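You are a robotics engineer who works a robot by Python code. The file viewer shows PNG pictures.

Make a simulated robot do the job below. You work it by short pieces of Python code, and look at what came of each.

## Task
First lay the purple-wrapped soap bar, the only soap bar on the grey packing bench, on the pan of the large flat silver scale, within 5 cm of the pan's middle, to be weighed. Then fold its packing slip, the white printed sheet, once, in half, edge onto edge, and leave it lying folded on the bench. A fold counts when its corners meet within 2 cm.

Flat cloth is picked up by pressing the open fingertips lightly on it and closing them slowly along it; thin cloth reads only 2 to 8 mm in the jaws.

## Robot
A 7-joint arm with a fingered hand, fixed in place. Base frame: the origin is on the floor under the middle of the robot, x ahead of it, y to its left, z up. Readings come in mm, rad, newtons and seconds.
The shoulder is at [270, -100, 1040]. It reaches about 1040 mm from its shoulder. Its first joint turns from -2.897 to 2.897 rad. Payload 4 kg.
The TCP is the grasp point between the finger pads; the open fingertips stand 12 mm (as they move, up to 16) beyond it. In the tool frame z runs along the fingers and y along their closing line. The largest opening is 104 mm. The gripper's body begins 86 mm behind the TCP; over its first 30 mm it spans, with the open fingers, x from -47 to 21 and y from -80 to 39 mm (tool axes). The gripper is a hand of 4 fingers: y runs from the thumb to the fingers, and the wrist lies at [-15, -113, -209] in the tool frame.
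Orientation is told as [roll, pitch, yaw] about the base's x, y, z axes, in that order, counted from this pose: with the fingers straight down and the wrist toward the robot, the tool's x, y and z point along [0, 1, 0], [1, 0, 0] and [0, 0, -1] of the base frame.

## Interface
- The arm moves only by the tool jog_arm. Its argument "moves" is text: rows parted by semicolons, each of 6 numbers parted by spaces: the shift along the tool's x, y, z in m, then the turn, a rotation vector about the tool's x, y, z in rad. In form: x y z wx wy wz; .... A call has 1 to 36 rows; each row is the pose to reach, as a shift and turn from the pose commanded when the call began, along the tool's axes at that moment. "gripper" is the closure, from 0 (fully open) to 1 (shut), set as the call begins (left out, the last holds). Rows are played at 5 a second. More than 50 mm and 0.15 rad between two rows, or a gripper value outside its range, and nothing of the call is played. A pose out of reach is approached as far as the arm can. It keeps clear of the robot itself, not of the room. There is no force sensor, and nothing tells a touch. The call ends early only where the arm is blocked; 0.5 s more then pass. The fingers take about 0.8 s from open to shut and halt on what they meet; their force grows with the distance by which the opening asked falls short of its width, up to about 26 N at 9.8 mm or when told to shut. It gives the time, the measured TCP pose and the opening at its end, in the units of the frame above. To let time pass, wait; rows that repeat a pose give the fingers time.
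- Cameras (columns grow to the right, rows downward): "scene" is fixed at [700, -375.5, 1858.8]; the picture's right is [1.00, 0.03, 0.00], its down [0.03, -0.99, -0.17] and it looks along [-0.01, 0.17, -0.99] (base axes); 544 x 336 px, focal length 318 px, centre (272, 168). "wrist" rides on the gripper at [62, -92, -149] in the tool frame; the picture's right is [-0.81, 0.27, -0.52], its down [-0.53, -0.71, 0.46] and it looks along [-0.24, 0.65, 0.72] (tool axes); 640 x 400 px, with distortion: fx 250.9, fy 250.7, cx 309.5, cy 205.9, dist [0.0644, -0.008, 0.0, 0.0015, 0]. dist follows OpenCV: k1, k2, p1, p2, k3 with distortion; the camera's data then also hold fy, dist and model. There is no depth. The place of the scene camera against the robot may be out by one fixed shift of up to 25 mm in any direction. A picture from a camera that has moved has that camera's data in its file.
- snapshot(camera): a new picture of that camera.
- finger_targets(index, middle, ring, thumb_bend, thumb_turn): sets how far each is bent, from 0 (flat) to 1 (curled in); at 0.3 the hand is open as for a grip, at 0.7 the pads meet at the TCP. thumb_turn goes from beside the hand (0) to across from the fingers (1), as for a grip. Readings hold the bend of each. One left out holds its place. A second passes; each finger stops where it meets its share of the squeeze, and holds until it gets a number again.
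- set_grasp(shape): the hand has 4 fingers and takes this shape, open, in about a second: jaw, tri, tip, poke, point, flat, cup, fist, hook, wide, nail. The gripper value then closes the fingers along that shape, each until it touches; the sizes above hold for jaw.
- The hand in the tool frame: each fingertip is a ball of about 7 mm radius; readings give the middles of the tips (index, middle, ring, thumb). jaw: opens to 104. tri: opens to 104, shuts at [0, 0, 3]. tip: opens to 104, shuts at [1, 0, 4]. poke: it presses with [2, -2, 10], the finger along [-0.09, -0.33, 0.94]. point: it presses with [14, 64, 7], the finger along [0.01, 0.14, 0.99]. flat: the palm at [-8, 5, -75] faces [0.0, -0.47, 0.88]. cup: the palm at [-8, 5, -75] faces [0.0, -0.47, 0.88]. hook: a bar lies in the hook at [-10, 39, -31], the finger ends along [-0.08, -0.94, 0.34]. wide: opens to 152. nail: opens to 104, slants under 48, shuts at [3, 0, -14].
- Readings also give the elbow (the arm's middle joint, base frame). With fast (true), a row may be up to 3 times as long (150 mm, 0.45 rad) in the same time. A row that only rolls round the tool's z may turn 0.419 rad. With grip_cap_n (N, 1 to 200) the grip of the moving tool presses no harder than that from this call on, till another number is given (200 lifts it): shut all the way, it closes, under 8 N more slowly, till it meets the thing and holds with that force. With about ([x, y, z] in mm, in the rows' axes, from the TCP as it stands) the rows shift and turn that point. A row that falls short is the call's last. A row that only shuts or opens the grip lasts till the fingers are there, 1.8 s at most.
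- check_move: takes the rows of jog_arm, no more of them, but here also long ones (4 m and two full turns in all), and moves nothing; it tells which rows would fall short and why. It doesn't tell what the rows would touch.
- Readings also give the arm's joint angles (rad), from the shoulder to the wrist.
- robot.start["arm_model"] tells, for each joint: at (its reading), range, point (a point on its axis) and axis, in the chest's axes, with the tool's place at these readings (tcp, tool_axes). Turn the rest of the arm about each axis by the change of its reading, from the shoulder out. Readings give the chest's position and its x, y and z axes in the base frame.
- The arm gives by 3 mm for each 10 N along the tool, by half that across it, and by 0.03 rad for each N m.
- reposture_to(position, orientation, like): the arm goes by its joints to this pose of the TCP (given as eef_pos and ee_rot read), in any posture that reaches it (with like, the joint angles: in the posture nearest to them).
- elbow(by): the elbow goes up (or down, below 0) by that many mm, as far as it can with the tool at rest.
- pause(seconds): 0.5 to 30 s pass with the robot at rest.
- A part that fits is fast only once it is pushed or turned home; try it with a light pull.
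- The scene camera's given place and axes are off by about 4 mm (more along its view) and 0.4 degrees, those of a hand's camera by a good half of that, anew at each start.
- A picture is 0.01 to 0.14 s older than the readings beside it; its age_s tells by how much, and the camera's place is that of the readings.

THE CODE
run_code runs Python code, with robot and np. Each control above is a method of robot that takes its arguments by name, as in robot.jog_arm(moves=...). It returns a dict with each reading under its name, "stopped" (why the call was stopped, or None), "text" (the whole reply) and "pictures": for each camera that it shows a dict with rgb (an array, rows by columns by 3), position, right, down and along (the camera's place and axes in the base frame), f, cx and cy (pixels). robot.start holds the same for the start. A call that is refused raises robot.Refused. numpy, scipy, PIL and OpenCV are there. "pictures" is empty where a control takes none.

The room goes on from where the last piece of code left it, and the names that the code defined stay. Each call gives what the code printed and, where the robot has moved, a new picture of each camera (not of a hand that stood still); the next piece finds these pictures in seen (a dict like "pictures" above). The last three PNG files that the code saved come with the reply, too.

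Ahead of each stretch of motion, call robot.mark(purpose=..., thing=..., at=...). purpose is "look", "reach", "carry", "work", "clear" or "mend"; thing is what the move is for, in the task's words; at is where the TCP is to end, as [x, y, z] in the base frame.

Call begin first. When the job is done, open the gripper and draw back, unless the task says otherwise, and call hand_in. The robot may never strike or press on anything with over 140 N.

Request:
begin()

```text
The code runs in /workdir/runs/start0.
t: 0.0
eef_pos: [527.6, 79.0, 1139.0]
ee_rot: [0.0, 0.004, -0.001]
width: 103.7
shape: jaw
bend: [0.3, 0.3, 0.3, 0.3, 0.97]
fingertips: [[5.9, 58.8, 3.0], [-11.5, 58.4, 4.9], [-28.1, 59.2, 0.4], [0.1, -59.4, 2.5]]
joint angles: [-0.019, -0.567, 0.51, 2.367, -0.075, 0.714, 0.581]
elbow: [71.6, -81.2, 1415.2]
chest position: [270.6, -1.3, 1039.0]
chest axes: [[1.0, -0.0002, -0.0012], [0.0002, 1.0, 0.0005], [0.0012, -0.0005, 1.0]]
at 0 s; pictures: scene, wrist
```

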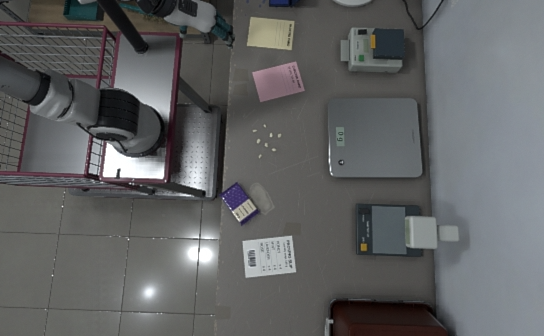

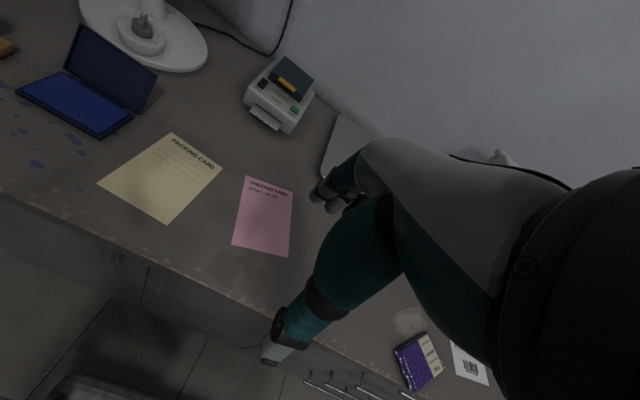

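```python
import cv2, json
from PIL import Image
print(robot.start.keys())
print(robot.start['text'])
for k,v in robot.start.items():
    if k not in('pictures','text'): print(k,v)
for n,p in robot.start['pictures'].items():
    print(n,{k:(v if k!='rgb' else v.shape) for k,v in p.items()})
P0=robot.start['pictures']
def save(img,name,crop=None,s=1,gain=1.0):
    a=img
    if crop: a=a[crop[1]:crop[3],crop[0]:crop[2]]
    a=np.clip(a.astype(float)*gain,0,255).astype(np.uint8)
    a=cv2.resize(a,None,fx=s,fy=s,interpolation=cv2.INTER_CUBIC)
    Image.fromarray(a).save(name)
save(P0['scene']['rgb'],'a.png',s=3)
save(P0['scene']['rgb'],'b.png',crop=(200,160,330,300),s=8)
save(P0['wrist']['rgb'],'c.png',s=2.5,gain=1.7)
```

```text
dict_keys(['stopped', 'text', 't', 'eef_pos', 'ee_rot', 'width', 'shape', 'bend', 'fingertips', 'joint angles', 'elbow', 'chest position', 'chest axes', 'pictures', 'arm_model'])
t: 0.0
eef_pos: [527.6, 79.0, 1139.0]
ee_rot: [0.0, 0.004, -0.001]
width: 103.7
shape: jaw
bend: [0.3, 0.3, 0.3, 0.3, 0.97]
fingertips: [[5.9, 58.8, 3.0], [-11.5, 58.4, 4.9], [-28.1, 59.2, 0.4], [0.1, -59.4, 2.5]]
joint angles: [-0.019, -0.567, 0.51, 2.367, -0.075, 0.714, 0.581]
elbow: [71.6, -81.2, 1415.2]
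chest position: [270.6, -1.3, 1039.0]
chest axes: [[1.0, -0.0002, -0.0012], [0.0002, 1.0, 0.0005], [0.0012, -0.0005, 1.0]]
stopped None
t 0.0
eef_pos [527.6, 79.0, 1139.0]
ee_rot [0.0, 0.004, -0.001]
width 103.7
shape jaw
bend [0.3, 0.3, 0.3, 0.3, 0.97]
fingertips [[5.9, 58.8, 3.0], [-11.5, 58.4, 4.9], [-28.1, 59.2, 0.4], [0.1, -59.4, 2.5]]
joint angles [-0.019, -0.567, 0.51, 2.367, -0.075, 0.714, 0.581]
elbow [71.6, -81.2, 1415.2]
chest position [270.6, -1.3, 1039.0]
chest axes [[1.0, -0.0002, -0.0012], [0.0002, 1.0, 0.0005], [0.0012, -0.0005, 1.0]]
arm_model {'at': [-0.01937, -0.56688, 0.51051, 2.36684, -0.07487, 0.71297, 0.58172], 'range': [[-2.86234, 2.86234], [-1.46608, 2.05949], [-2.56563, 2.56563], [0.03491, 2.56563], [-2.86234, 2.86234], [-2.00713, 2.00713], [-3.00197, 3.00197]], 'point': [[-1.0, -99.6, -143.0], [-1.2, -99.5, 1.0], [-69.6, -100.8, 108.3], [-200.2, -83.6, 377.2], [-87.2, -26.3, 381.3], [140.9, 65.5, 311.2], [183.1, 65.5, 255.4]], 'axis': [[0.0012, -0.0005, -1.0], [-0.0193, 0.9998, -0.0005], [-0.5379, -0.01, 0.8429], [-0.4286, 0.8643, -0.2633], [0.8922, 0.3589, -0.2741], [-0.4381, 0.8355, -0.3318], [0.6029, -0.0007, -0.7978]], 'slides': [False, False, False, False, False, False, False], 'tcp': [254.7, 80.3, 102.1], 'tool_axes': [[0.0003, 1.0, -0.0006], [1.0, -0.0003, 0.0014], [0.0014, -0.0006, -1.0]]}
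scene {'position': array([ 700. , -375.5, 1858.8]), 'right': array([0.9995, 0.0322, 0.    ]), 'down': array([ 0.0318, -0.9852, -0.1686]), 'along': array([-0.0054,  0.1685, -0.9857]), 'f': 318.2, 'cx': 272.0, 'cy': 168.0, 'age_s': 0.047, 'rgb': (336, 544, 3)}
wrist {'position': array([ 436.1,  141.1, 1289.8]), 'right': array([ 0.275 , -0.8105,  0.5171]), 'down': array([-0.7136, -0.5325, -0.4551]), 'along': array([ 0.6443, -0.2439, -0.7249]), 'f': 250.9, 'cx': 309.5, 'cy': 205.9, 'fy': 250.7, 'dist': array([ 0.0644, -0.008 ,  0.    ,  0.0015,  0.    ]), 'model': 'radial', 'age_s': 0.037, 'rgb': (400, 640, 3)}
at 0 s; pictures: a.png, b.png, c.png
```

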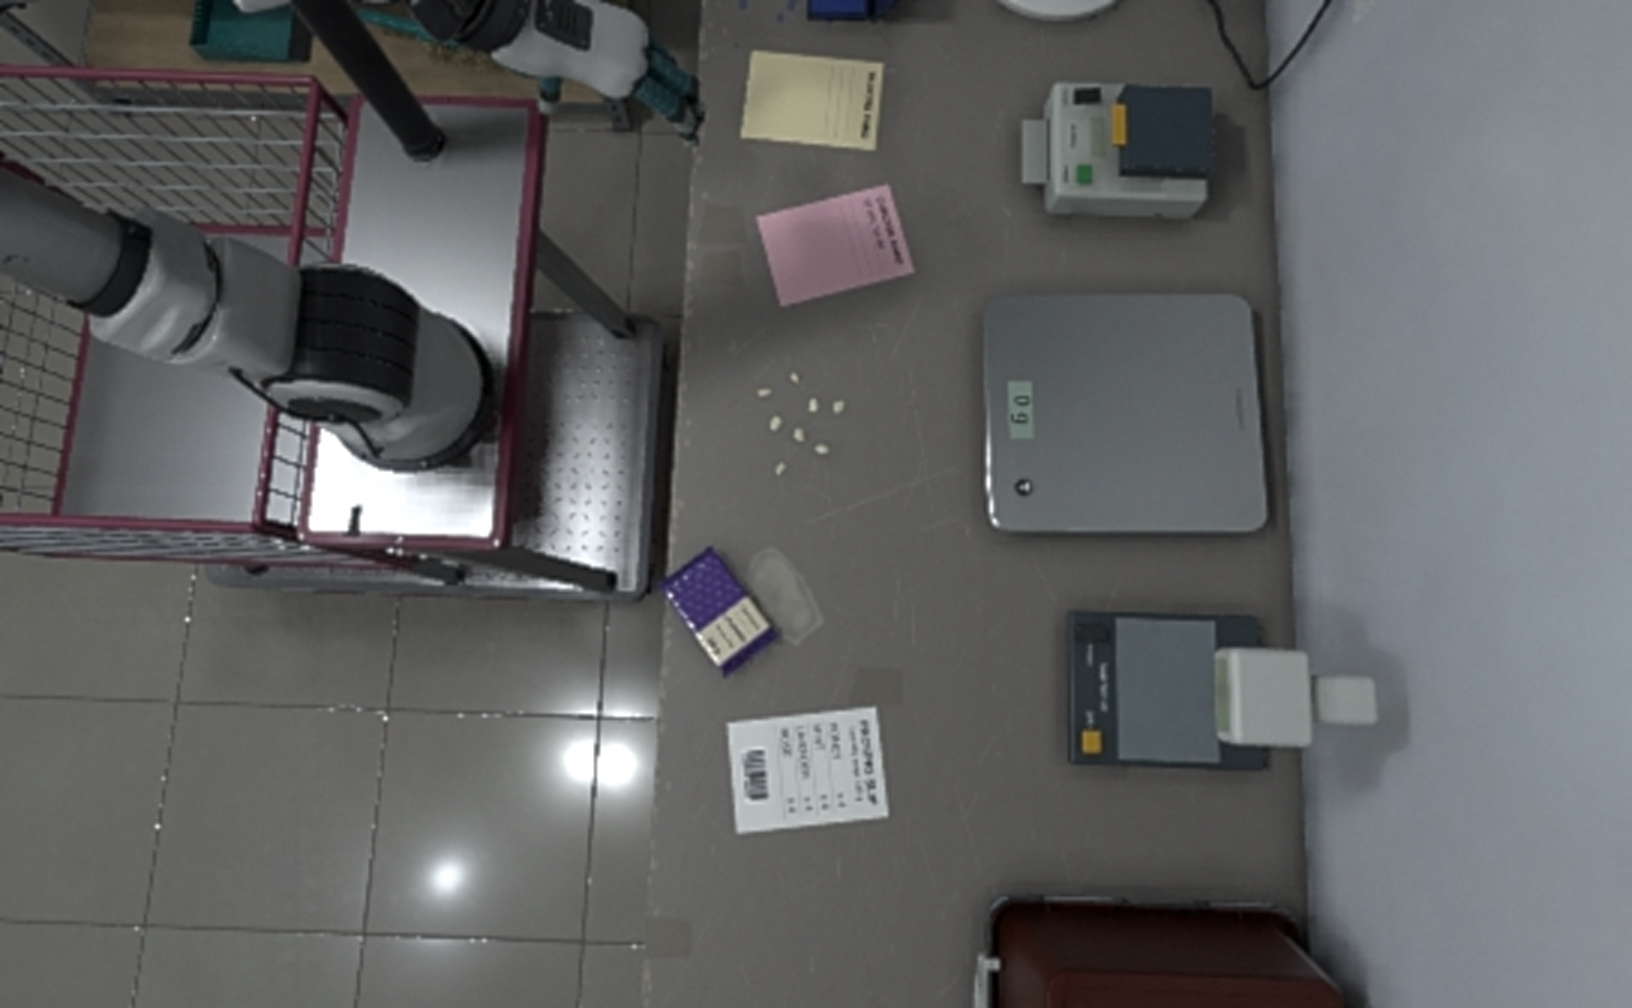

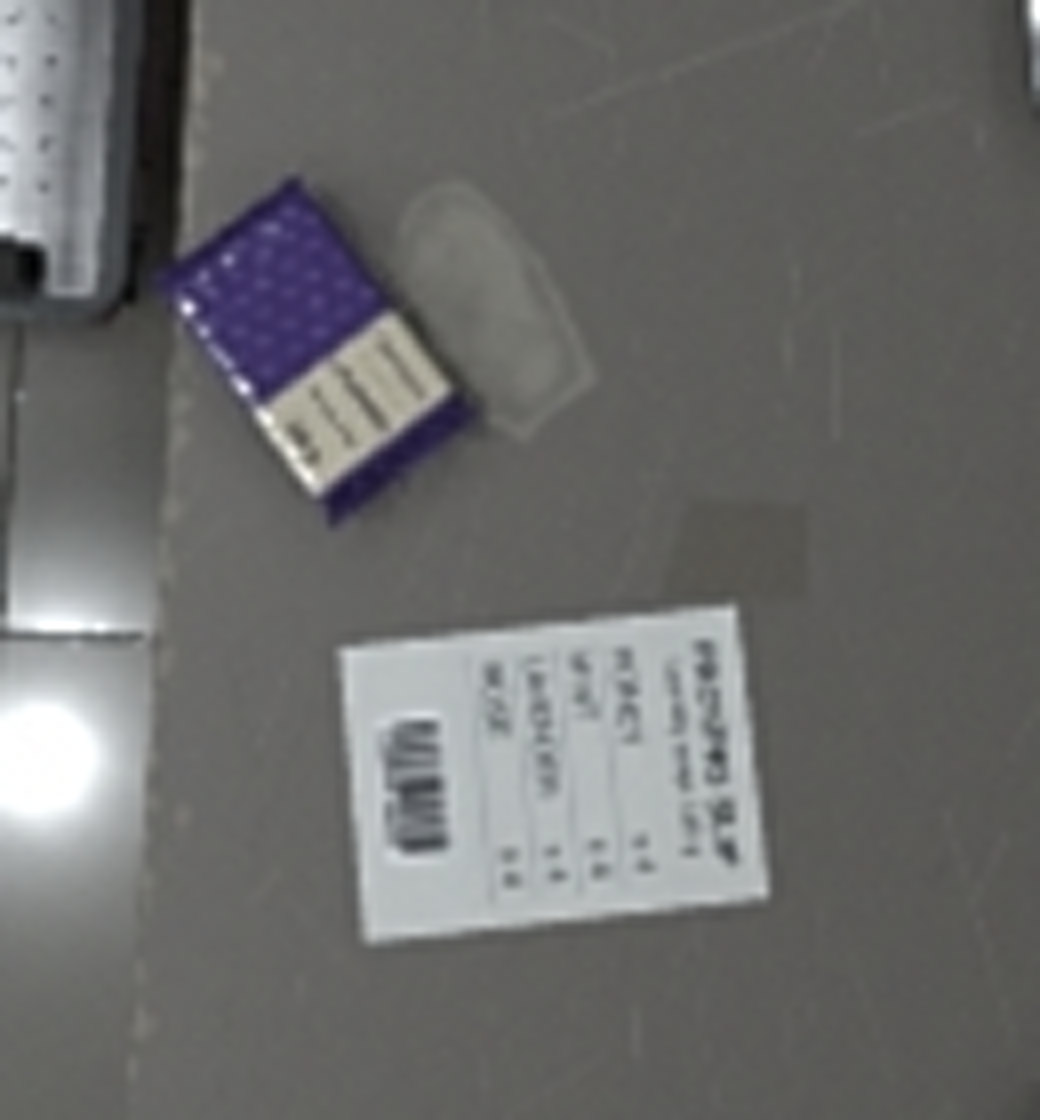

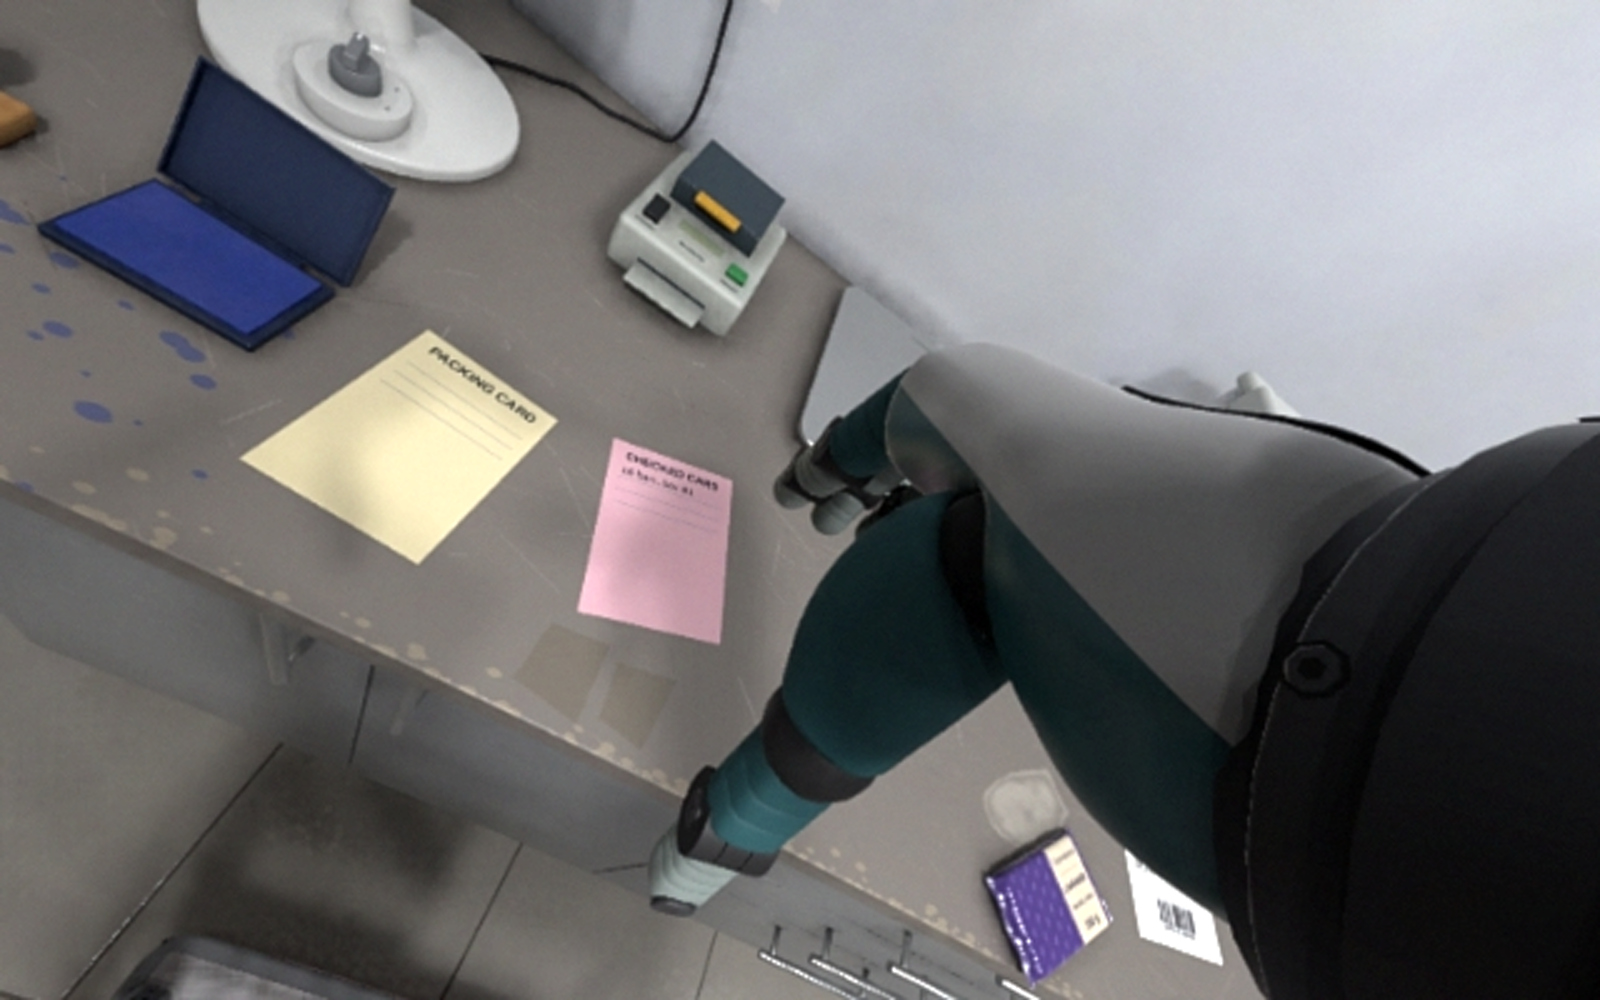

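```python
from scipy.spatial.transform import Rotation as Rot
def ray(p,u,v):
    if 'dist' in p:
        K=np.array([[p['f'],0,p['cx']],[0,p['fy'],p['cy']],[0,0,1]])
        x,y=cv2.undistortPoints(np.array([[[u,v]]],float),K,np.array(p['dist']))[0,0]
    else:
        x,y=(u-p['cx'])/p['f'],(v-p['cy'])/p['f']
    d=x*np.array(p['right'])+y*np.array(p['down'])+np.array(p['along'])
    return np.array(p['position'],float),d/np.linalg.norm(d)
def onz(p,u,v,z):
    o,d=ray(p,u,v); return o+d*(z-o[2])/d[2]
def tri(rays):
    A=np.zeros((3,3));b=np.zeros(3)
    for o,d in rays:
        M=np.eye(3)-np.outer(d,d);A+=M;b+=M@o
    X=np.linalg.solve(A,b)
    return X,[np.linalg.norm(np.cross(X-o,d)) for o,d in rays]
def proj(p,X):
    X=np.atleast_2d(np.array(X,float))-p['position']
    c=np.stack([X@p['right'],X@p['down'],X@p['along']],1)
    if 'dist' in p:
        K=np.array([[p['f'],0,p['cx']],[0,p['fy'],p['cy']],[0,0,1]])
        return cv2.projectPoints(c,np.zeros(3),np.zeros(3),K,np.array(p['dist']))[0][:,0]
    return np.stack([p['cx']+p['f']*c[:,0]/c[:,2],p['cy']+p['f']*c[:,1]/c[:,2]],1)
def un(u,v,s,crop=(0,0)): return ((u+.5)/s-.5+crop[0],(v+.5)/s-.5+crop[1])
pairs=[((884,63),(429,330)),((876,150),(557,421)),((741,137),(418,563)),((751,51),(241,459)),((889,185),(615,438)),((914,272),(733,477)),((782,305),(720,643)),((756,217),(578,611)),((737,833),(1222,964)),((727,722),(1139,931))]
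np.set_printoptions(precision=1,suppress=True)
for a,b in pairs:
    print(tri([ray(P0['scene'],*un(*a,3)),ray(P0['wrist'],*un(*b,2.5))]))
save(P0['wrist']['rgb'],'c.png',crop=(370,290,510,400),s=9,gain=1.6)
save(P0['scene']['rgb'],'b.png',crop=(310,80,440,200),s=8)
```

```text
(array([754.4, 296.6, 891.5]), [np.float64(3.4043577969211323), np.float64(3.4043577969211154)])
(array([748.7, 193.1, 888.1]), [np.float64(3.8995616322348705), np.float64(3.8995616322347915)])
(array([600. , 202.5, 890.1]), [np.float64(4.097193969201199), np.float64(4.097193969201133)])
(array([605.6, 304.8, 893.7]), [np.float64(3.275017040728489), np.float64(3.2750170407283985)])
(array([764.1, 151.4, 889.5]), [np.float64(4.161776881911215), np.float64(4.161776881910995)])
(array([794.2,  51.6, 892.8]), [np.float64(6.15490359247932), np.float64(6.154903592479471)])
(array([653.3,   8.3, 890. ]), [np.float64(3.9605978065031486), np.float64(3.960597806502966)])
(array([621.1, 108.2, 890.5]), [np.float64(4.220530840910792), np.float64(4.2205308409109215)])
(array([ 632.7, -533.6,  891. ]), [np.float64(5.579167316151178), np.float64(5.579167316151194)])
(array([ 618.8, -428.2,  891.7]), [np.float64(6.535449260370839), np.float64(6.535449260370642)])
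at 0 s; pictures: c.png, b.png
```

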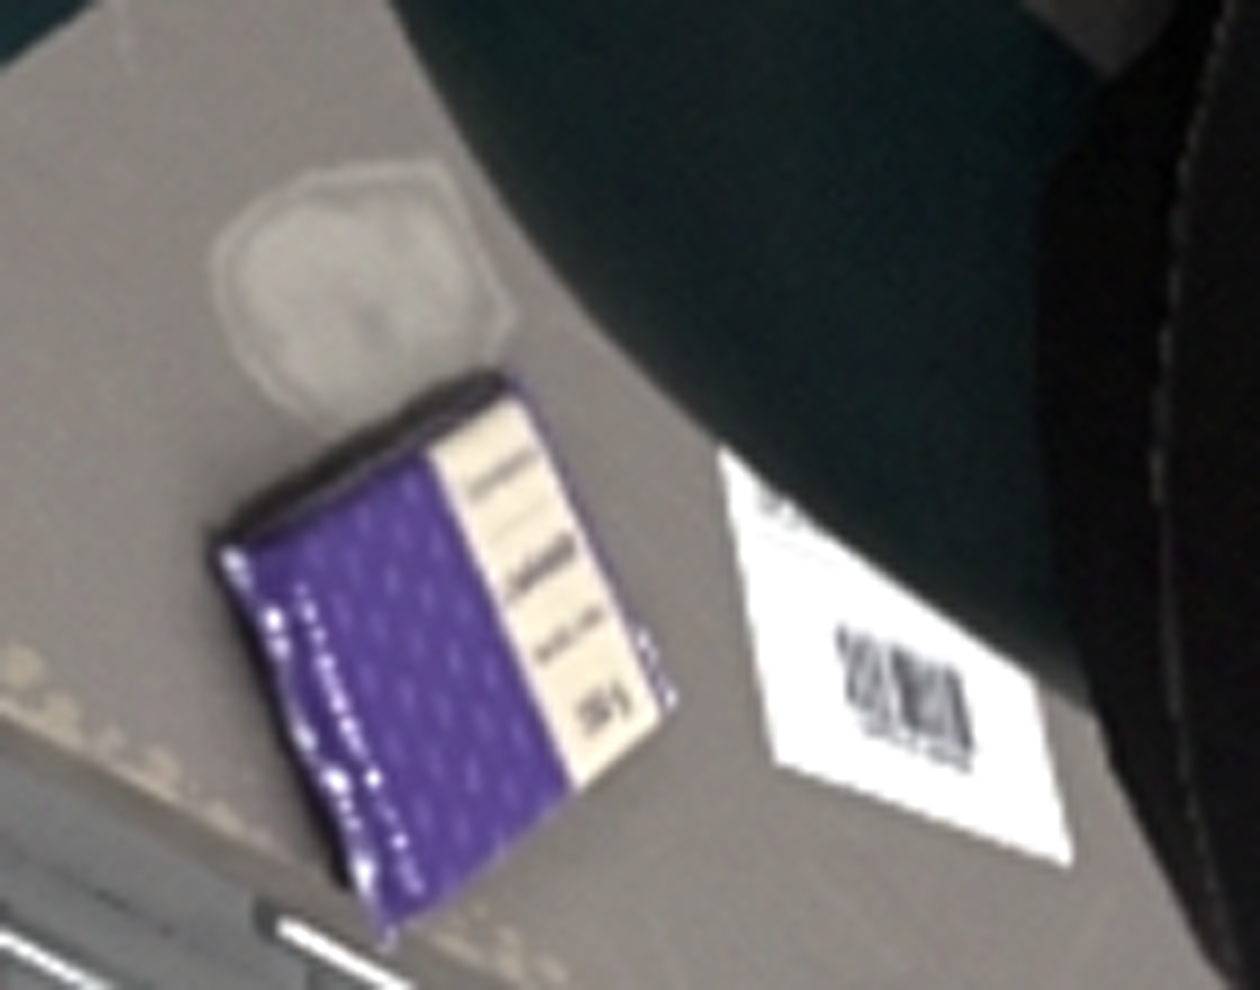

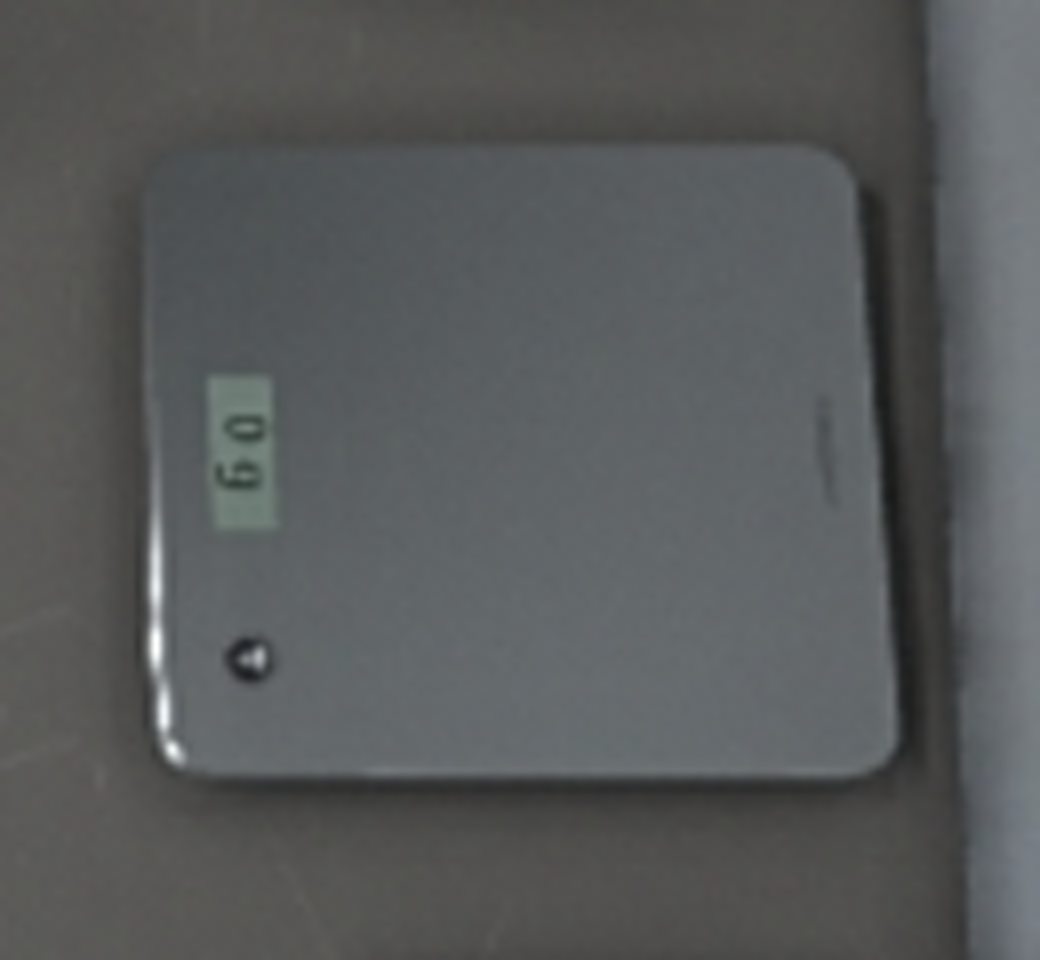

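```python
S=P0['scene'];W=P0['wrist']
for a,b in [((395,308),(428,448)),((458,389),(520,395)),((318,498),(665,716)),((255,408),(578,793)),((298,175),(222,548)),((155,280),(385,945))]:
    print(tri([ray(S,*un(*a,8,(200,160))),ray(W,*un(*b,9,(370,290)))]))
print('soap')
for a in [(298,175),(482,412),(330,528),(155,280)]: print(onz(S,*un(*a,8,(200,160)),905))
print('slip')
sl=[onz(S,*un(*a,8,(200,160)),891) for a in [(338,649),(735,604),(771,898),(364,944)]]
for i in range(4): print(sl[i],np.linalg.norm(sl[i]-sl[(i+1)%4]))
print('scale')
for a in [(140,145),(855,143),(905,778),(155,778)]: print(onz(S,*un(*a,8,(310,80)),915))
print('bench edge',onz(S,*un(700,0,3),891),onz(S,*un(645,960,3),891),onz(S,*un(1290,560,3),891))
save(S['rgb'],'b.png',crop=(150,0,260,70),s=10,gain=1.4)
R0=np.array([[0,1,0],[1,0,0],[0,0,-1]],float).T
def Rof(rpy): return Rot.from_euler('xyz',rpy).as_matrix()@R0
st=robot.start
tips=np.array(st['eef_pos'])+np.array(st['fingertips'])@Rof(st['ee_rot']).T
print(tips,(proj(S,tips)-[150,0]+.5)*10)
print(proj(W,tips)*2.5)
```

```text
(array([ 633. , -303.8,  905. ]), [np.float64(4.756492066582629), np.float64(4.756492066582267)])
(array([ 657.2, -333.4,  904.8]), [np.float64(4.089272869693796), np.float64(4.0892728696938)])
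(array([ 607.5, -375.1,  904.1]), [np.float64(4.49853286244294), np.float64(4.49853286244287)])
(array([ 582.5, -343.1,  906.5]), [np.float64(4.206157924338847), np.float64(4.206157924338867)])
(array([ 593.6, -253.8,  896.5]), [np.float64(5.106408125640821), np.float64(5.106408125640963)])
(array([ 541.2, -296.4,  898.6]), [np.float64(4.105896913825036), np.float64(4.105896913825144)])
soap
[ 589.9 -257.   905. ]
[ 662.8 -343.4  905. ]
[ 608.4 -387.6  905. ]
[ 538.4 -298.3  905. ]
slip
[ 612.2 -431.8  891. ] 148.43961286109433
[ 759.1 -410.7  891. ] 105.86463701771537
[ 774.5 -515.5  891. ] 149.3258454387563
[ 626.7 -536.3  891. ] 105.50862000166549
scale
[859.7  14.4 915. ]
[1139.1   24.2  915. ]
[1146.8 -226.4  915. ]
[ 866.1 -235.4  915. ]
bench edge [543.8 364.8 891. ] [ 545.4 -654.1  891. ] [1178.  -251.4  891. ]
[[ 586.4   84.8 1135.8]
 [ 586.    67.4 1133.9]
 [ 586.8   50.8 1138.4]
 [ 468.2   79.2 1136.7]] [[827.8 336.2]
 [823.3 404.7]
 [820.7 456.4]
 [350.3 340.8]]
[[794.3 494.5]
 [829.7 523.7]
 [873.4 540.7]
 [686.4 861.8]]
at 0 s; pictures: b.png
```

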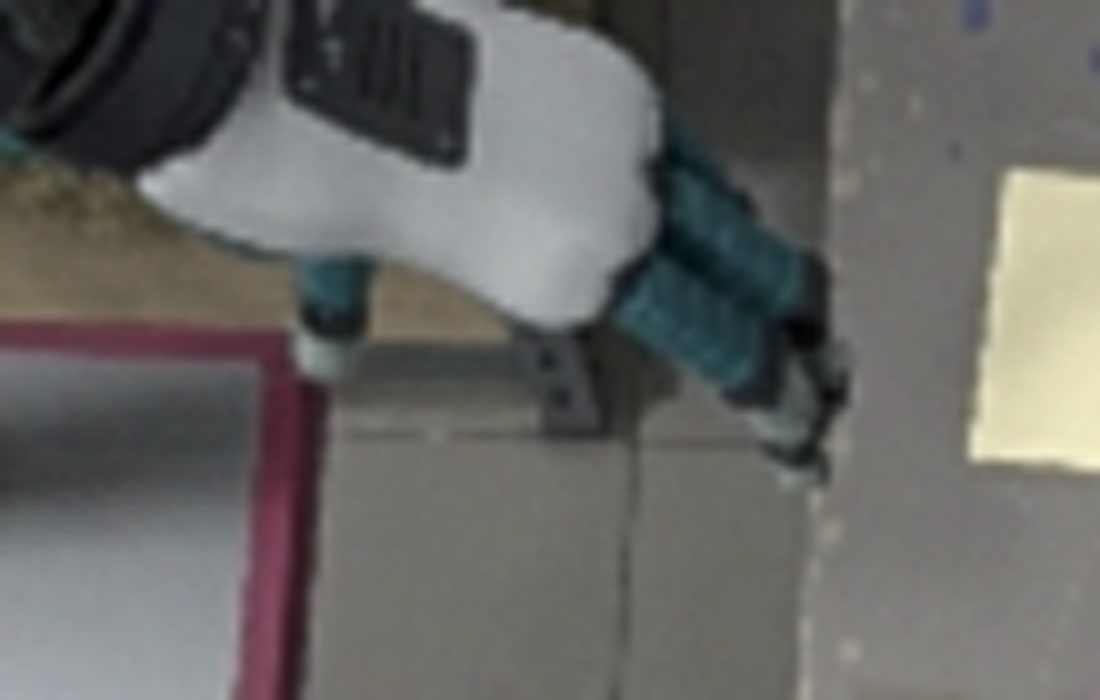

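```python
from scipy.spatial.transform import Slerp
class C: pass
cmd=C(); cmd.p=np.array(st['eef_pos'],float); cmd.R=Rof([0,0.002,0])
last=st
def rows_for(poses):
    out=[]
    for p,R in poses:
        d=cmd.R.T@(np.array(p)-cmd.p)/1000
        w=Rot.from_matrix(cmd.R.T@R).as_rotvec()
        out.append(' '.join('%.5f'%x for x in list(d)+list(w)))
    return '; '.join(out)
def path(wps,step=40,rstep=0.12,smooth=0.0,ease=True,start=None):
    # polyline through waypoints, corners rounded, eased at both ends
    p0,Ra=(cmd.p,cmd.R) if start is None else start
    Ps=[np.array(p0,float)]+[np.array(w[0],float) for w in wps]; Rs=[Ra]+[w[1] for w in wps]
    L=[0]
    for i in range(1,len(Ps)):
        L.append(L[-1]+max(np.linalg.norm(Ps[i]-Ps[i-1])/step,Rot.from_matrix(Rs[i-1].T@Rs[i]).magnitude()/rstep,1e-3))
    L=np.array(L);T=L[-1];Ps=np.array(Ps);sl_=Slerp(L,Rot.from_matrix(np.array(Rs)))
    n=max(1,int(np.ceil(T+(1.5 if ease and T>1.5 else 0))))
    v=np.ones(n)
    if ease and n>3: v[0]=v[-1]=0.4; v[1]=v[-2]=0.85
    s=np.cumsum(v)/v.sum()*T
    out=[]
    for si in s:
        si=min(si,T); h=min(smooth,si,T-si)
        ss=np.linspace(si-h,si+h,9)
        p=np.array([np.interp(ss,L,Ps[:,k]).mean() for k in range(3)])
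        out.append((p,sl_(si).as_matrix()))
    return out
def show(r):
    print('t',r['t'],'pos',r['eef_pos'],'rot',r['ee_rot'],'w',r['width'],'stop',r['stopped'],'| cmd',cmd.p,'err',np.array(r['eef_pos'])-cmd.p)
    print('   bend',r['bend'],'tips',r['fingertips'],'q',r['joint angles'],'elbow',r['elbow'])
def play(poses,**kw):
    global last
    r=robot.jog_arm(moves=rows_for(poses),**kw)
    cmd.p,cmd.R=np.array(poses[-1][0],float),poses[-1][1]
    last=r; show(r)
    if r['stopped']: print(r['text'])
    return r
def chk(poses): print(robot.check_move(moves=rows_for(poses))['text'])
yaw=np.radians(39)
Rs_=Rof([0,0,yaw])
chk([([604,-319,975],Rs_),([604,-319,908],Rs_),([604,-319,980],Rs_),([1008,-104,980],Rof([0,0,np.radians(20)])),([1008,-104,930],Rof([0,0,np.radians(20)]))])
```

```text
would fall short: row 1 (row 1: joint 4 at its end (1 is at the shoulder); short by 279.0 mm and 0.436 rad; another posture of the arm reaches the last pose)
fingertips at the last pose, as now bent (base frame): [[1059.0, -78.0, 930.0], [1066.0, -94.0, 929.0], [1072.0, -110.0, 933.0], [951.0, -124.0, 931.0]]
at 0 s; pictures: scene, wrist
```

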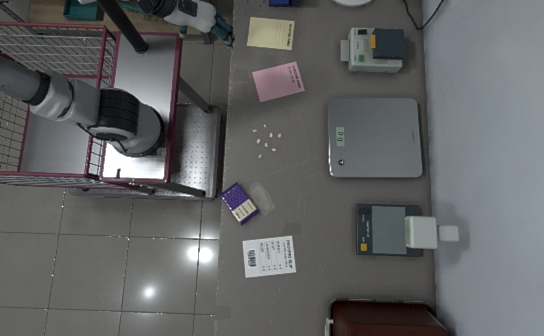

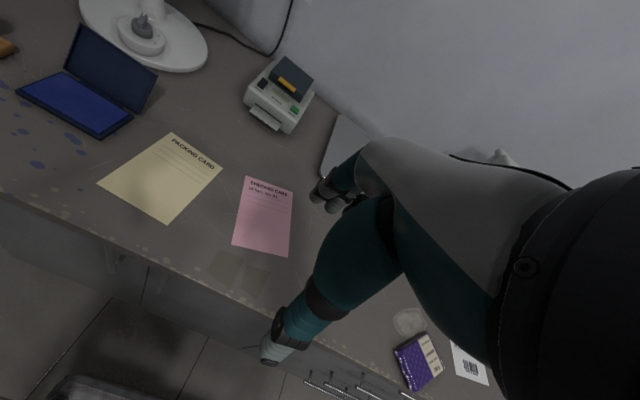

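```python
AM=st['arm_model']; CH=np.array(st['chest position']); CA=np.array(st['chest axes']).T
def fk(q,allp=False):
    R=np.eye(3);t=np.zeros(3);pts=[]
    for i in range(7):
        a=np.array(AM['axis'][i]);a/=np.linalg.norm(a);p=np.array(AM['point'][i])
        pts.append(CH+CA@(R@p+t))
        Ri=Rot.from_rotvec(a*(q[i]-AM['at'][i])).as_matrix()
        t=R@(p-Ri@p)+t;R=R@Ri
    P=CH+CA@(R@np.array(AM['tcp'])+t);Rt=CA@R@np.array(AM['tool_axes']).T
    return (P,Rt,np.array(pts)) if allp else (P,Rt)
print(fk(AM['at'],True))
for q4 in (2.367,2.45,2.565):
    q=list(AM['at']);q[3]=q4;pts=fk(q,True)[2];print(q4,np.linalg.norm(pts[5]-pts[1]))
pp=path([([660,-90,1090],Rof([0,0,0.3])),([650,-250,1020],Rof([0,0,0.58])),([604,-319,975],Rs_)],smooth=1.5)
for p,R in pp: print(p,np.linalg.norm(p+R@[-15,-113,-209]-[270,-100,1040]))
chk(pp+[([604,-319,908],Rs_),([604,-319,980],Rs_),([1008,-104,980],Rof([0,0,np.radians(20)])),([1008,-104,930],Rof([0,0,np.radians(20)]))])
```

```text
(array([ 525.4,   78.9, 1140.8]), array([[ 0.,  1.,  0.],
       [ 1., -0., -0.],
       [-0.,  0., -1.]]), array([[ 269.4, -100.8,  896. ],
       [ 269.4, -100.8, 1040. ],
       [ 201.1, -102.1, 1147.3],
       [  70.8,  -85. , 1416.4],
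       [ 183.9,  -27.8, 1420.4],
       [ 411.9,   64. , 1350.1],
       [ 454. ,   64. , 1294.2]]))
2.367 378.9445957558971
2.45 349.4618127656872
2.565 307.73165515301935
[ 537.    67.  1135.5] 373.06525980836307
[ 557.    41.4 1128.1] 365.1897788985938
[ 580.6   11.4 1119.4] 360.98152975402485
[ 604.1  -18.7 1110.7] 362.45725137811723
[ 627.2  -48.8 1101.8] 369.1860928075184
[ 644.5  -80.3 1091.4] 376.1136700557242
[ 654.1 -113.4 1079. ] 381.53411201081286
[ 656.4 -148.3 1064.5] 385.8751619783081
[ 654.1 -184.1 1048.8] 391.6516322136357
[ 650.  -219.1 1032.8] 400.5935376857732
[ 641. -252. 1016.] 408.7694241019165
[ 627.7 -283.1  998.3] 414.9230330835832
[ 611.6 -307.5  982.5] 418.3842564730781
[ 604. -319.  975.] 420.88494504447925
every row is in reach
fingertips at the last pose, as now bent (base frame): [[1059.0, -78.0, 930.0], [1066.0, -94.0, 929.0], [1072.0, -110.0, 933.0], [951.0, -124.0, 931.0]]
at 0 s; pictures: scene, wrist
```

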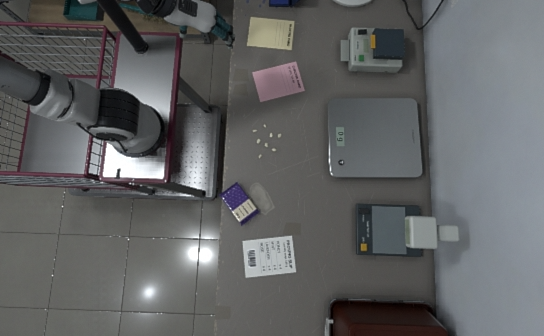

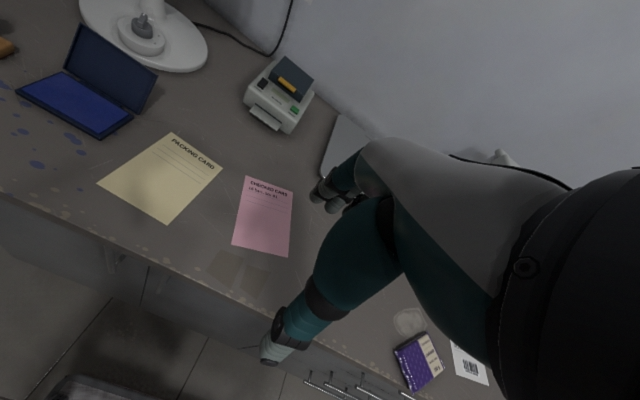

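```python
robot.mark(purpose='reach',thing='purple-wrapped soap bar',at=[604,-319,975])
r=play(pp,gripper=0.0)
P1={'wrist':robot.snapshot(camera='wrist')['pictures']['wrist'],'scene':robot.snapshot(camera='scene')['pictures']['scene']}
save(P1['wrist']['rgb'],'c.png',s=2.5,gain=1.7)
```

```text
t 4.1 pos [602.8, -318.3, 978.2] rot [0.002, -0.005, 0.675] w 103.6 stop None | cmd [ 604. -319.  975.] err [-1.2  0.7  3.2]
   bend [0.3, 0.3, 0.3, 0.3, 0.97] tips [[5.9, 58.8, 3.0], [-11.5, 58.4, 4.9], [-28.1, 59.2, 0.4], [0.1, -59.4, 2.5]] q [-1.155, -0.569, -1.756, 2.253, 0.129, 0.62, -1.457] elbow [210.4, -332.4, 1389.1]
at 4 s; pictures: scene, wrist, c.png
```

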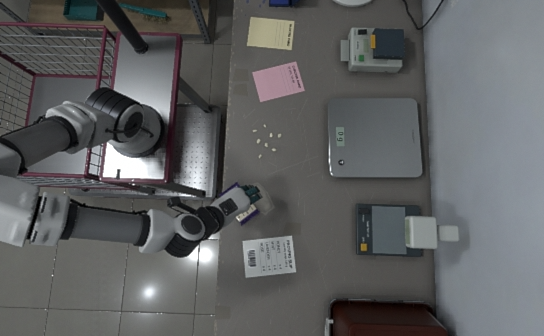

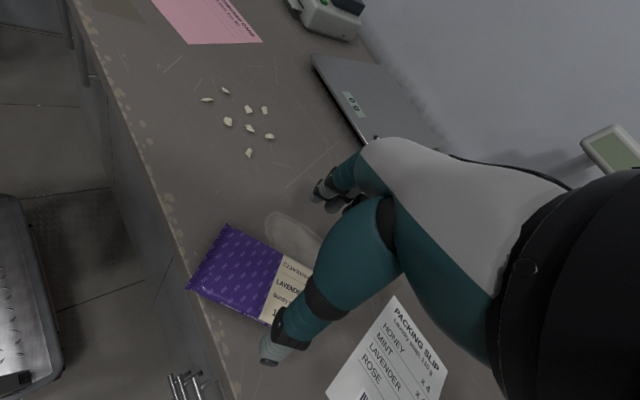

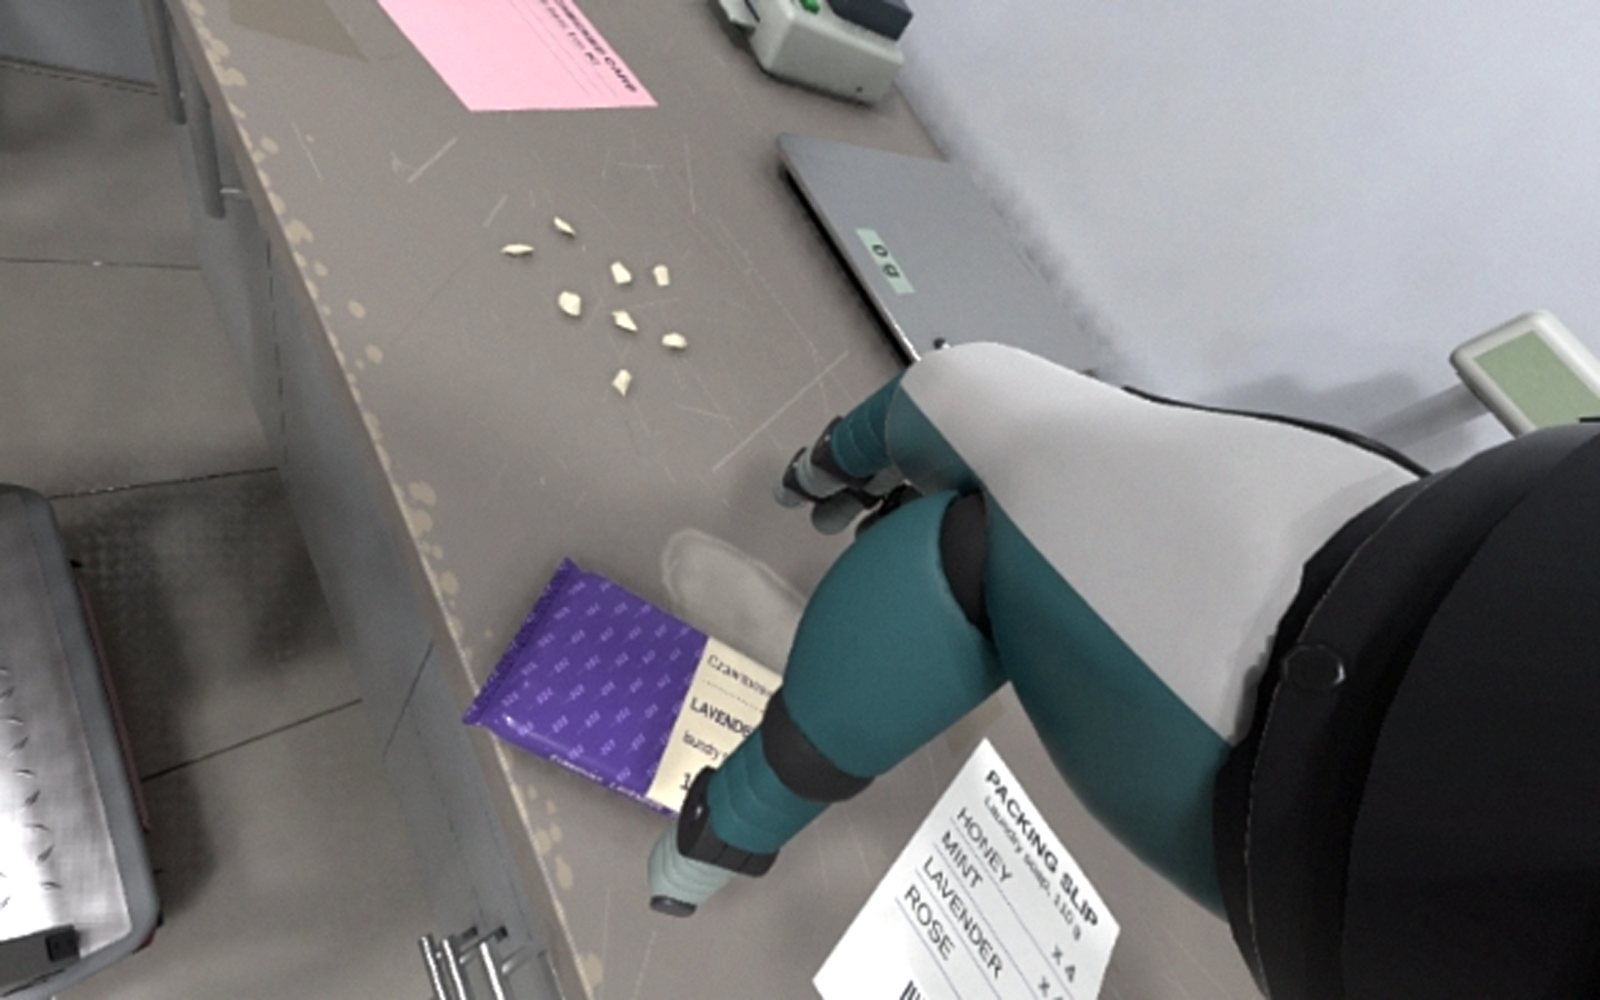

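```python
from scipy.optimize import least_squares
W1=P1['wrist'];r1=last
views={'S':S,'W0':W,'W1':W1}
obs=[]  # name, view, uv
def add(n,v,uv): obs.append((n,v,np.array(uv,float)))
names=['y1','y2','y3','y4','p1','p2','p3','p4','sD','sA']
for n,(a,b) in zip(names,pairs): add(n,'S',un(*a,3)); add(n,'W0',un(*b,2.5))
obs=[o for o in obs if not(o[0] in('sA','sD'))]
for n,a in zip(['sA','sB','sC','sD'],[(338,649),(735,604),(771,898),(364,944)]): add(n,'S',un(*a,8,(200,160)))
add('sA','W0',un(776,763,9,(370,290)));add('sD','W0',un(1073,866,9,(370,290)))
add('sA','W1',un(812,980,2.5));add('sB','W1',un(986,737,2.5));add('sC','W1',un(1121,928,2.5))
add('p2','W1',un(659,105,2.5));add('p3','W1',un(470,110,2.5))
for n,a,b,c in [('L1',(395,308),(428,448),(709,637)),('L4',(255,408),(578,793),(646,796)),('o1',(298,175),(222,548),(568,558)),('o4',(155,280),(385,945),(462,722)),('L2',(458,389),(520,395),None),('L3',(318,498),(665,716),None)]:
    add(n,'S',un(*a,8,(200,160)));add(n,'W0',un(*b,9,(370,290)))
    if c: add(n,'W1',un(*c,2.5))
for i,(a,c) in enumerate([((795,377),(564,226)),((764,393),(517,250)),((813,405),(621,273)),((838,407),(661,275)),((775,424),(570,303)),((798,435),(624,321)),((822,449),(674,341)),((780,469),(622,381))]):
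    add('c%d'%i,'S',un(*a,3));add('c%d'%i,'W1',un(*c,2.5))
for n,a,c in [('d1',(207,376),(856,229)),('d2',(272,375),(875,230)),('d3',(279,529),(915,293)),('d4',(213,530),(895,293))]:
    add(n,'S',un(*a,8,(310,80)));add(n,'W1',un(*c,2.5))
def corr(p,x,local):
    q=dict(p);M=np.array([p['right'],p['down'],p['along']]).T
    M2=M@Rot.from_rotvec(x[3:6]).as_matrix()
    q['position']=np.array(p['position'])+(M@x[:3] if local else x[:3]);q['right'],q['down'],q['along']=M2.T
    return q
def BA(flat,verbose=True):
    nm=sorted({o[0] for o in obs})
    X0=[]
    for n in nm:
        rs=[ray(views[v],*uv) for m,v,uv in obs if m==n]
        X0.append(tri(rs)[0] if len(rs)>1 else onz(views[[v for m,v,uv in obs if m==n][0]],*[uv for m,v,uv in obs if m==n][0],891))
    def res(x):
        V={k:corr(v,x[:6] if k[0]=='S' else x[6:12],k[0]!='S') for k,v in views.items()}
        X=dict(zip(nm,x[13:].reshape(-1,3)));r=[]
        for n,v,uv in obs: r+=list((proj(V[v],X[n])[0]-uv)/(0.4 if v[0]=='S' else 0.7))
        r+=list(x[:3]/14)+list(x[3:6]/0.006)+list(x[6:9]/2.)+list(x[9:12]/0.004)
        r+=[(X[n][2]-x[12])/0.5 for n in nm if flat(n)]
        return np.array(r)
    s=least_squares(res,np.r_[np.zeros(12),891,np.ravel(X0)],loss='soft_l1',x_scale='jac')
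    X=dict(zip(nm,s.x[13:].reshape(-1,3)))
    cov=np.linalg.inv(s.jac.T@s.jac)
    if verbose:
        print('cost',s.cost,'bench',s.x[12],'+-',cov[12,12]**.5,'scene',s.x[:3],np.degrees(s.x[3:6]),'wrist',s.x[6:9],np.degrees(s.x[9:12]))
        for n in nm: print(n,X[n])
    return s.x,X
xb,X=BA(lambda n:n[0] in 'yps')
Sc=corr(S,xb[:6],False)
print([onz(Sc,*un(*a,8,(200,160)),X['o1'][2]) for a in [(298,175),(482,412),(330,528),(155,280)]])
print(np.mean([onz(Sc,*un(*a,8,(310,80)),X['d1'][2]) for a in [(140,145),(855,143),(905,778),(155,778)]],0))
save(W1['rgb'],'c.png',crop=(170,200,330,350),s=8,gain=1.8)
```

```text
cost 9.76900849040251 bench 891.088811553444 +- 2.8869281435252785 scene [3.7 3.  4.8] [-0.1  0.1 -0.1] wrist [1.1 0.8 0.4] [-0.3  0.1  0.2]
L1 [ 633.2 -304.7  903.8]
L2 [ 657.6 -333.7  905.2]
L3 [ 607.7 -375.4  904.1]
L4 [ 582.7 -345.   905.2]
c0 [671.6 -72.  893.9]
c1 [639.5 -90.2 893.3]
c2 [ 691.8 -101.9  893.3]
c3 [ 717.7 -102.7  893.5]
c4 [ 652.5 -123.6  894.3]
c5 [ 677.3 -135.   894.4]
c6 [ 702.6 -148.5  893.3]
c7 [ 659.6 -171.   893.4]
d1 [891.1 -76.2 917.1]
d2 [916.2 -74.5 916.3]
d3 [ 918.7 -134.5  915.1]
d4 [ 893.3 -135.3  915.4]
o1 [ 594.5 -253.3  898. ]
o4 [ 541.  -296.4  898.6]
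p1 [765.7 150.8 891. ]
p2 [796.3  51.1 891.2]
p3 [654.3   8.  891. ]
p4 [622.6 108.1 891.1]
sA [ 617.4 -429.6  891.1]
sB [ 765.  -409.4  891.2]
sC [ 780.4 -514.4  891.1]
sD [ 632.1 -535.2  891. ]
y1 [757.2 296.7 891.1]
y2 [749.9 192.  891. ]
y3 [601.6 202.5 891.1]
y4 [608.4 306.2 891.2]
[array([ 593.5, -254.1,  898. ]), array([ 667.4, -341.4,  898. ]), array([ 612.5, -386.2,  898. ]), array([ 541.4, -296. ,  898. ])]
[1008.4 -102.7  917.1]
at 4 s; pictures: c.png
```

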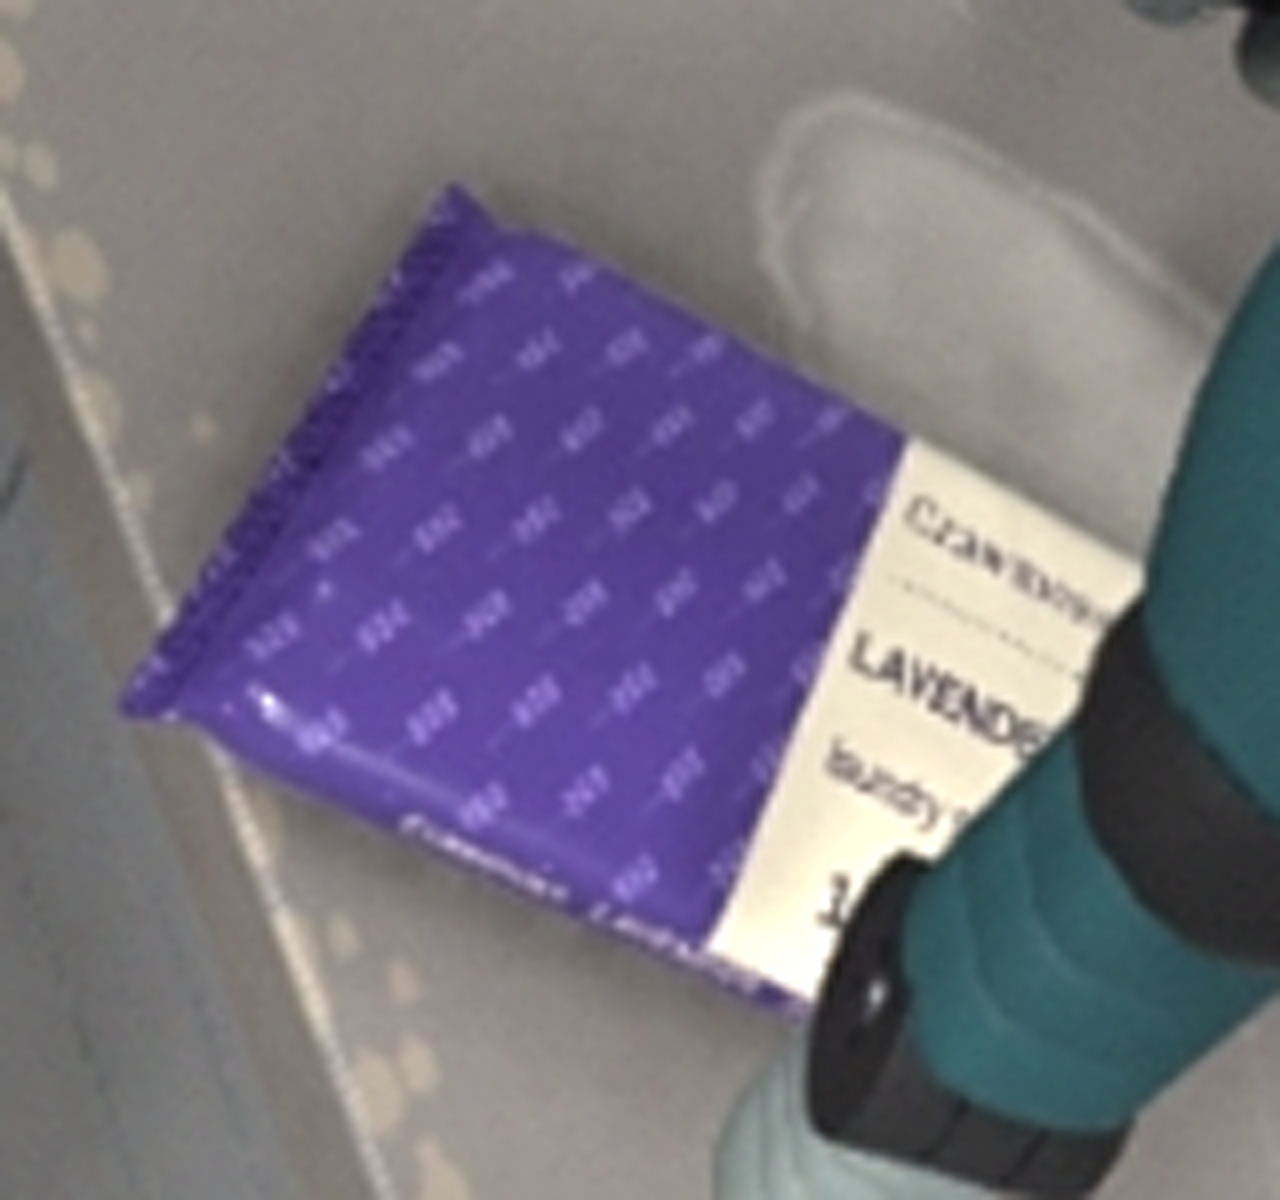

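```python
def sync(rot=False):
    cmd.p=np.array(last['eef_pos'],float)
    if rot: cmd.R=Rof(last['ee_rot'])
sync(); cmd.R=Rof([0.001,-0.003,0.678])
g=np.array([603.7,-319.4,907.5])+Rs_[:,0]*3
robot.mark(purpose='reach',thing='purple-wrapped soap bar',at=list(g))
r=play(path([(g,Rs_)],step=22),gripper=0.08)
r=play([(g,Rs_)],gripper=1.0,grip_cap_n=14)
def snap(gain=1.7,crop=None,s=2.5,scrop=(190,150,340,310),ss=7):
    w=robot.snapshot(camera='wrist')['pictures']['wrist'];sc=robot.snapshot(camera='scene')['pictures']['scene']
    save(w['rgb'],'c.png',crop=crop,s=s,gain=gain);save(sc['rgb'],'b.png',crop=scrop,s=ss,gain=1.2)
    return w,sc
W2,S2=snap()
```

```text
t 5.5 pos [603.0, -317.6, 905.3] rot [-0.003, 0.0, 0.678] w 95.6 stop None | cmd [ 601.8 -317.1  907.5] err [ 1.2 -0.5 -2.2]
   bend [0.33, 0.33, 0.33, 0.33, 0.98] tips [[5.5, 54.5, 4.6], [-10.4, 55.2, 4.2], [-26.2, 54.5, -0.4], [0.0, -54.4, 3.2]] q [-1.302, -0.679, -1.936, 2.316, 0.028, 0.442, -1.463] elbow [229.4, -375.2, 1361.1]
t 7.4 pos [601.4, -317.0, 907.2] rot [-0.005, 0.0, 0.678] w 63.2 stop None | cmd [ 601.8 -317.1  907.5] err [-0.4  0.1 -0.3]
   bend [0.46, 0.46, 0.5, 0.45, 0.99] tips [[6.7, 37.9, 3.3], [-11.1, 38.3, 3.8], [-27.2, 34.2, -0.2], [0.4, -41.1, 3.1]] q [-1.3, -0.677, -1.934, 2.314, 0.028, 0.443, -1.463] elbow [230.1, -375.2, 1361.6]
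at 7 s; pictures: scene, wrist, c.png, b.png
```

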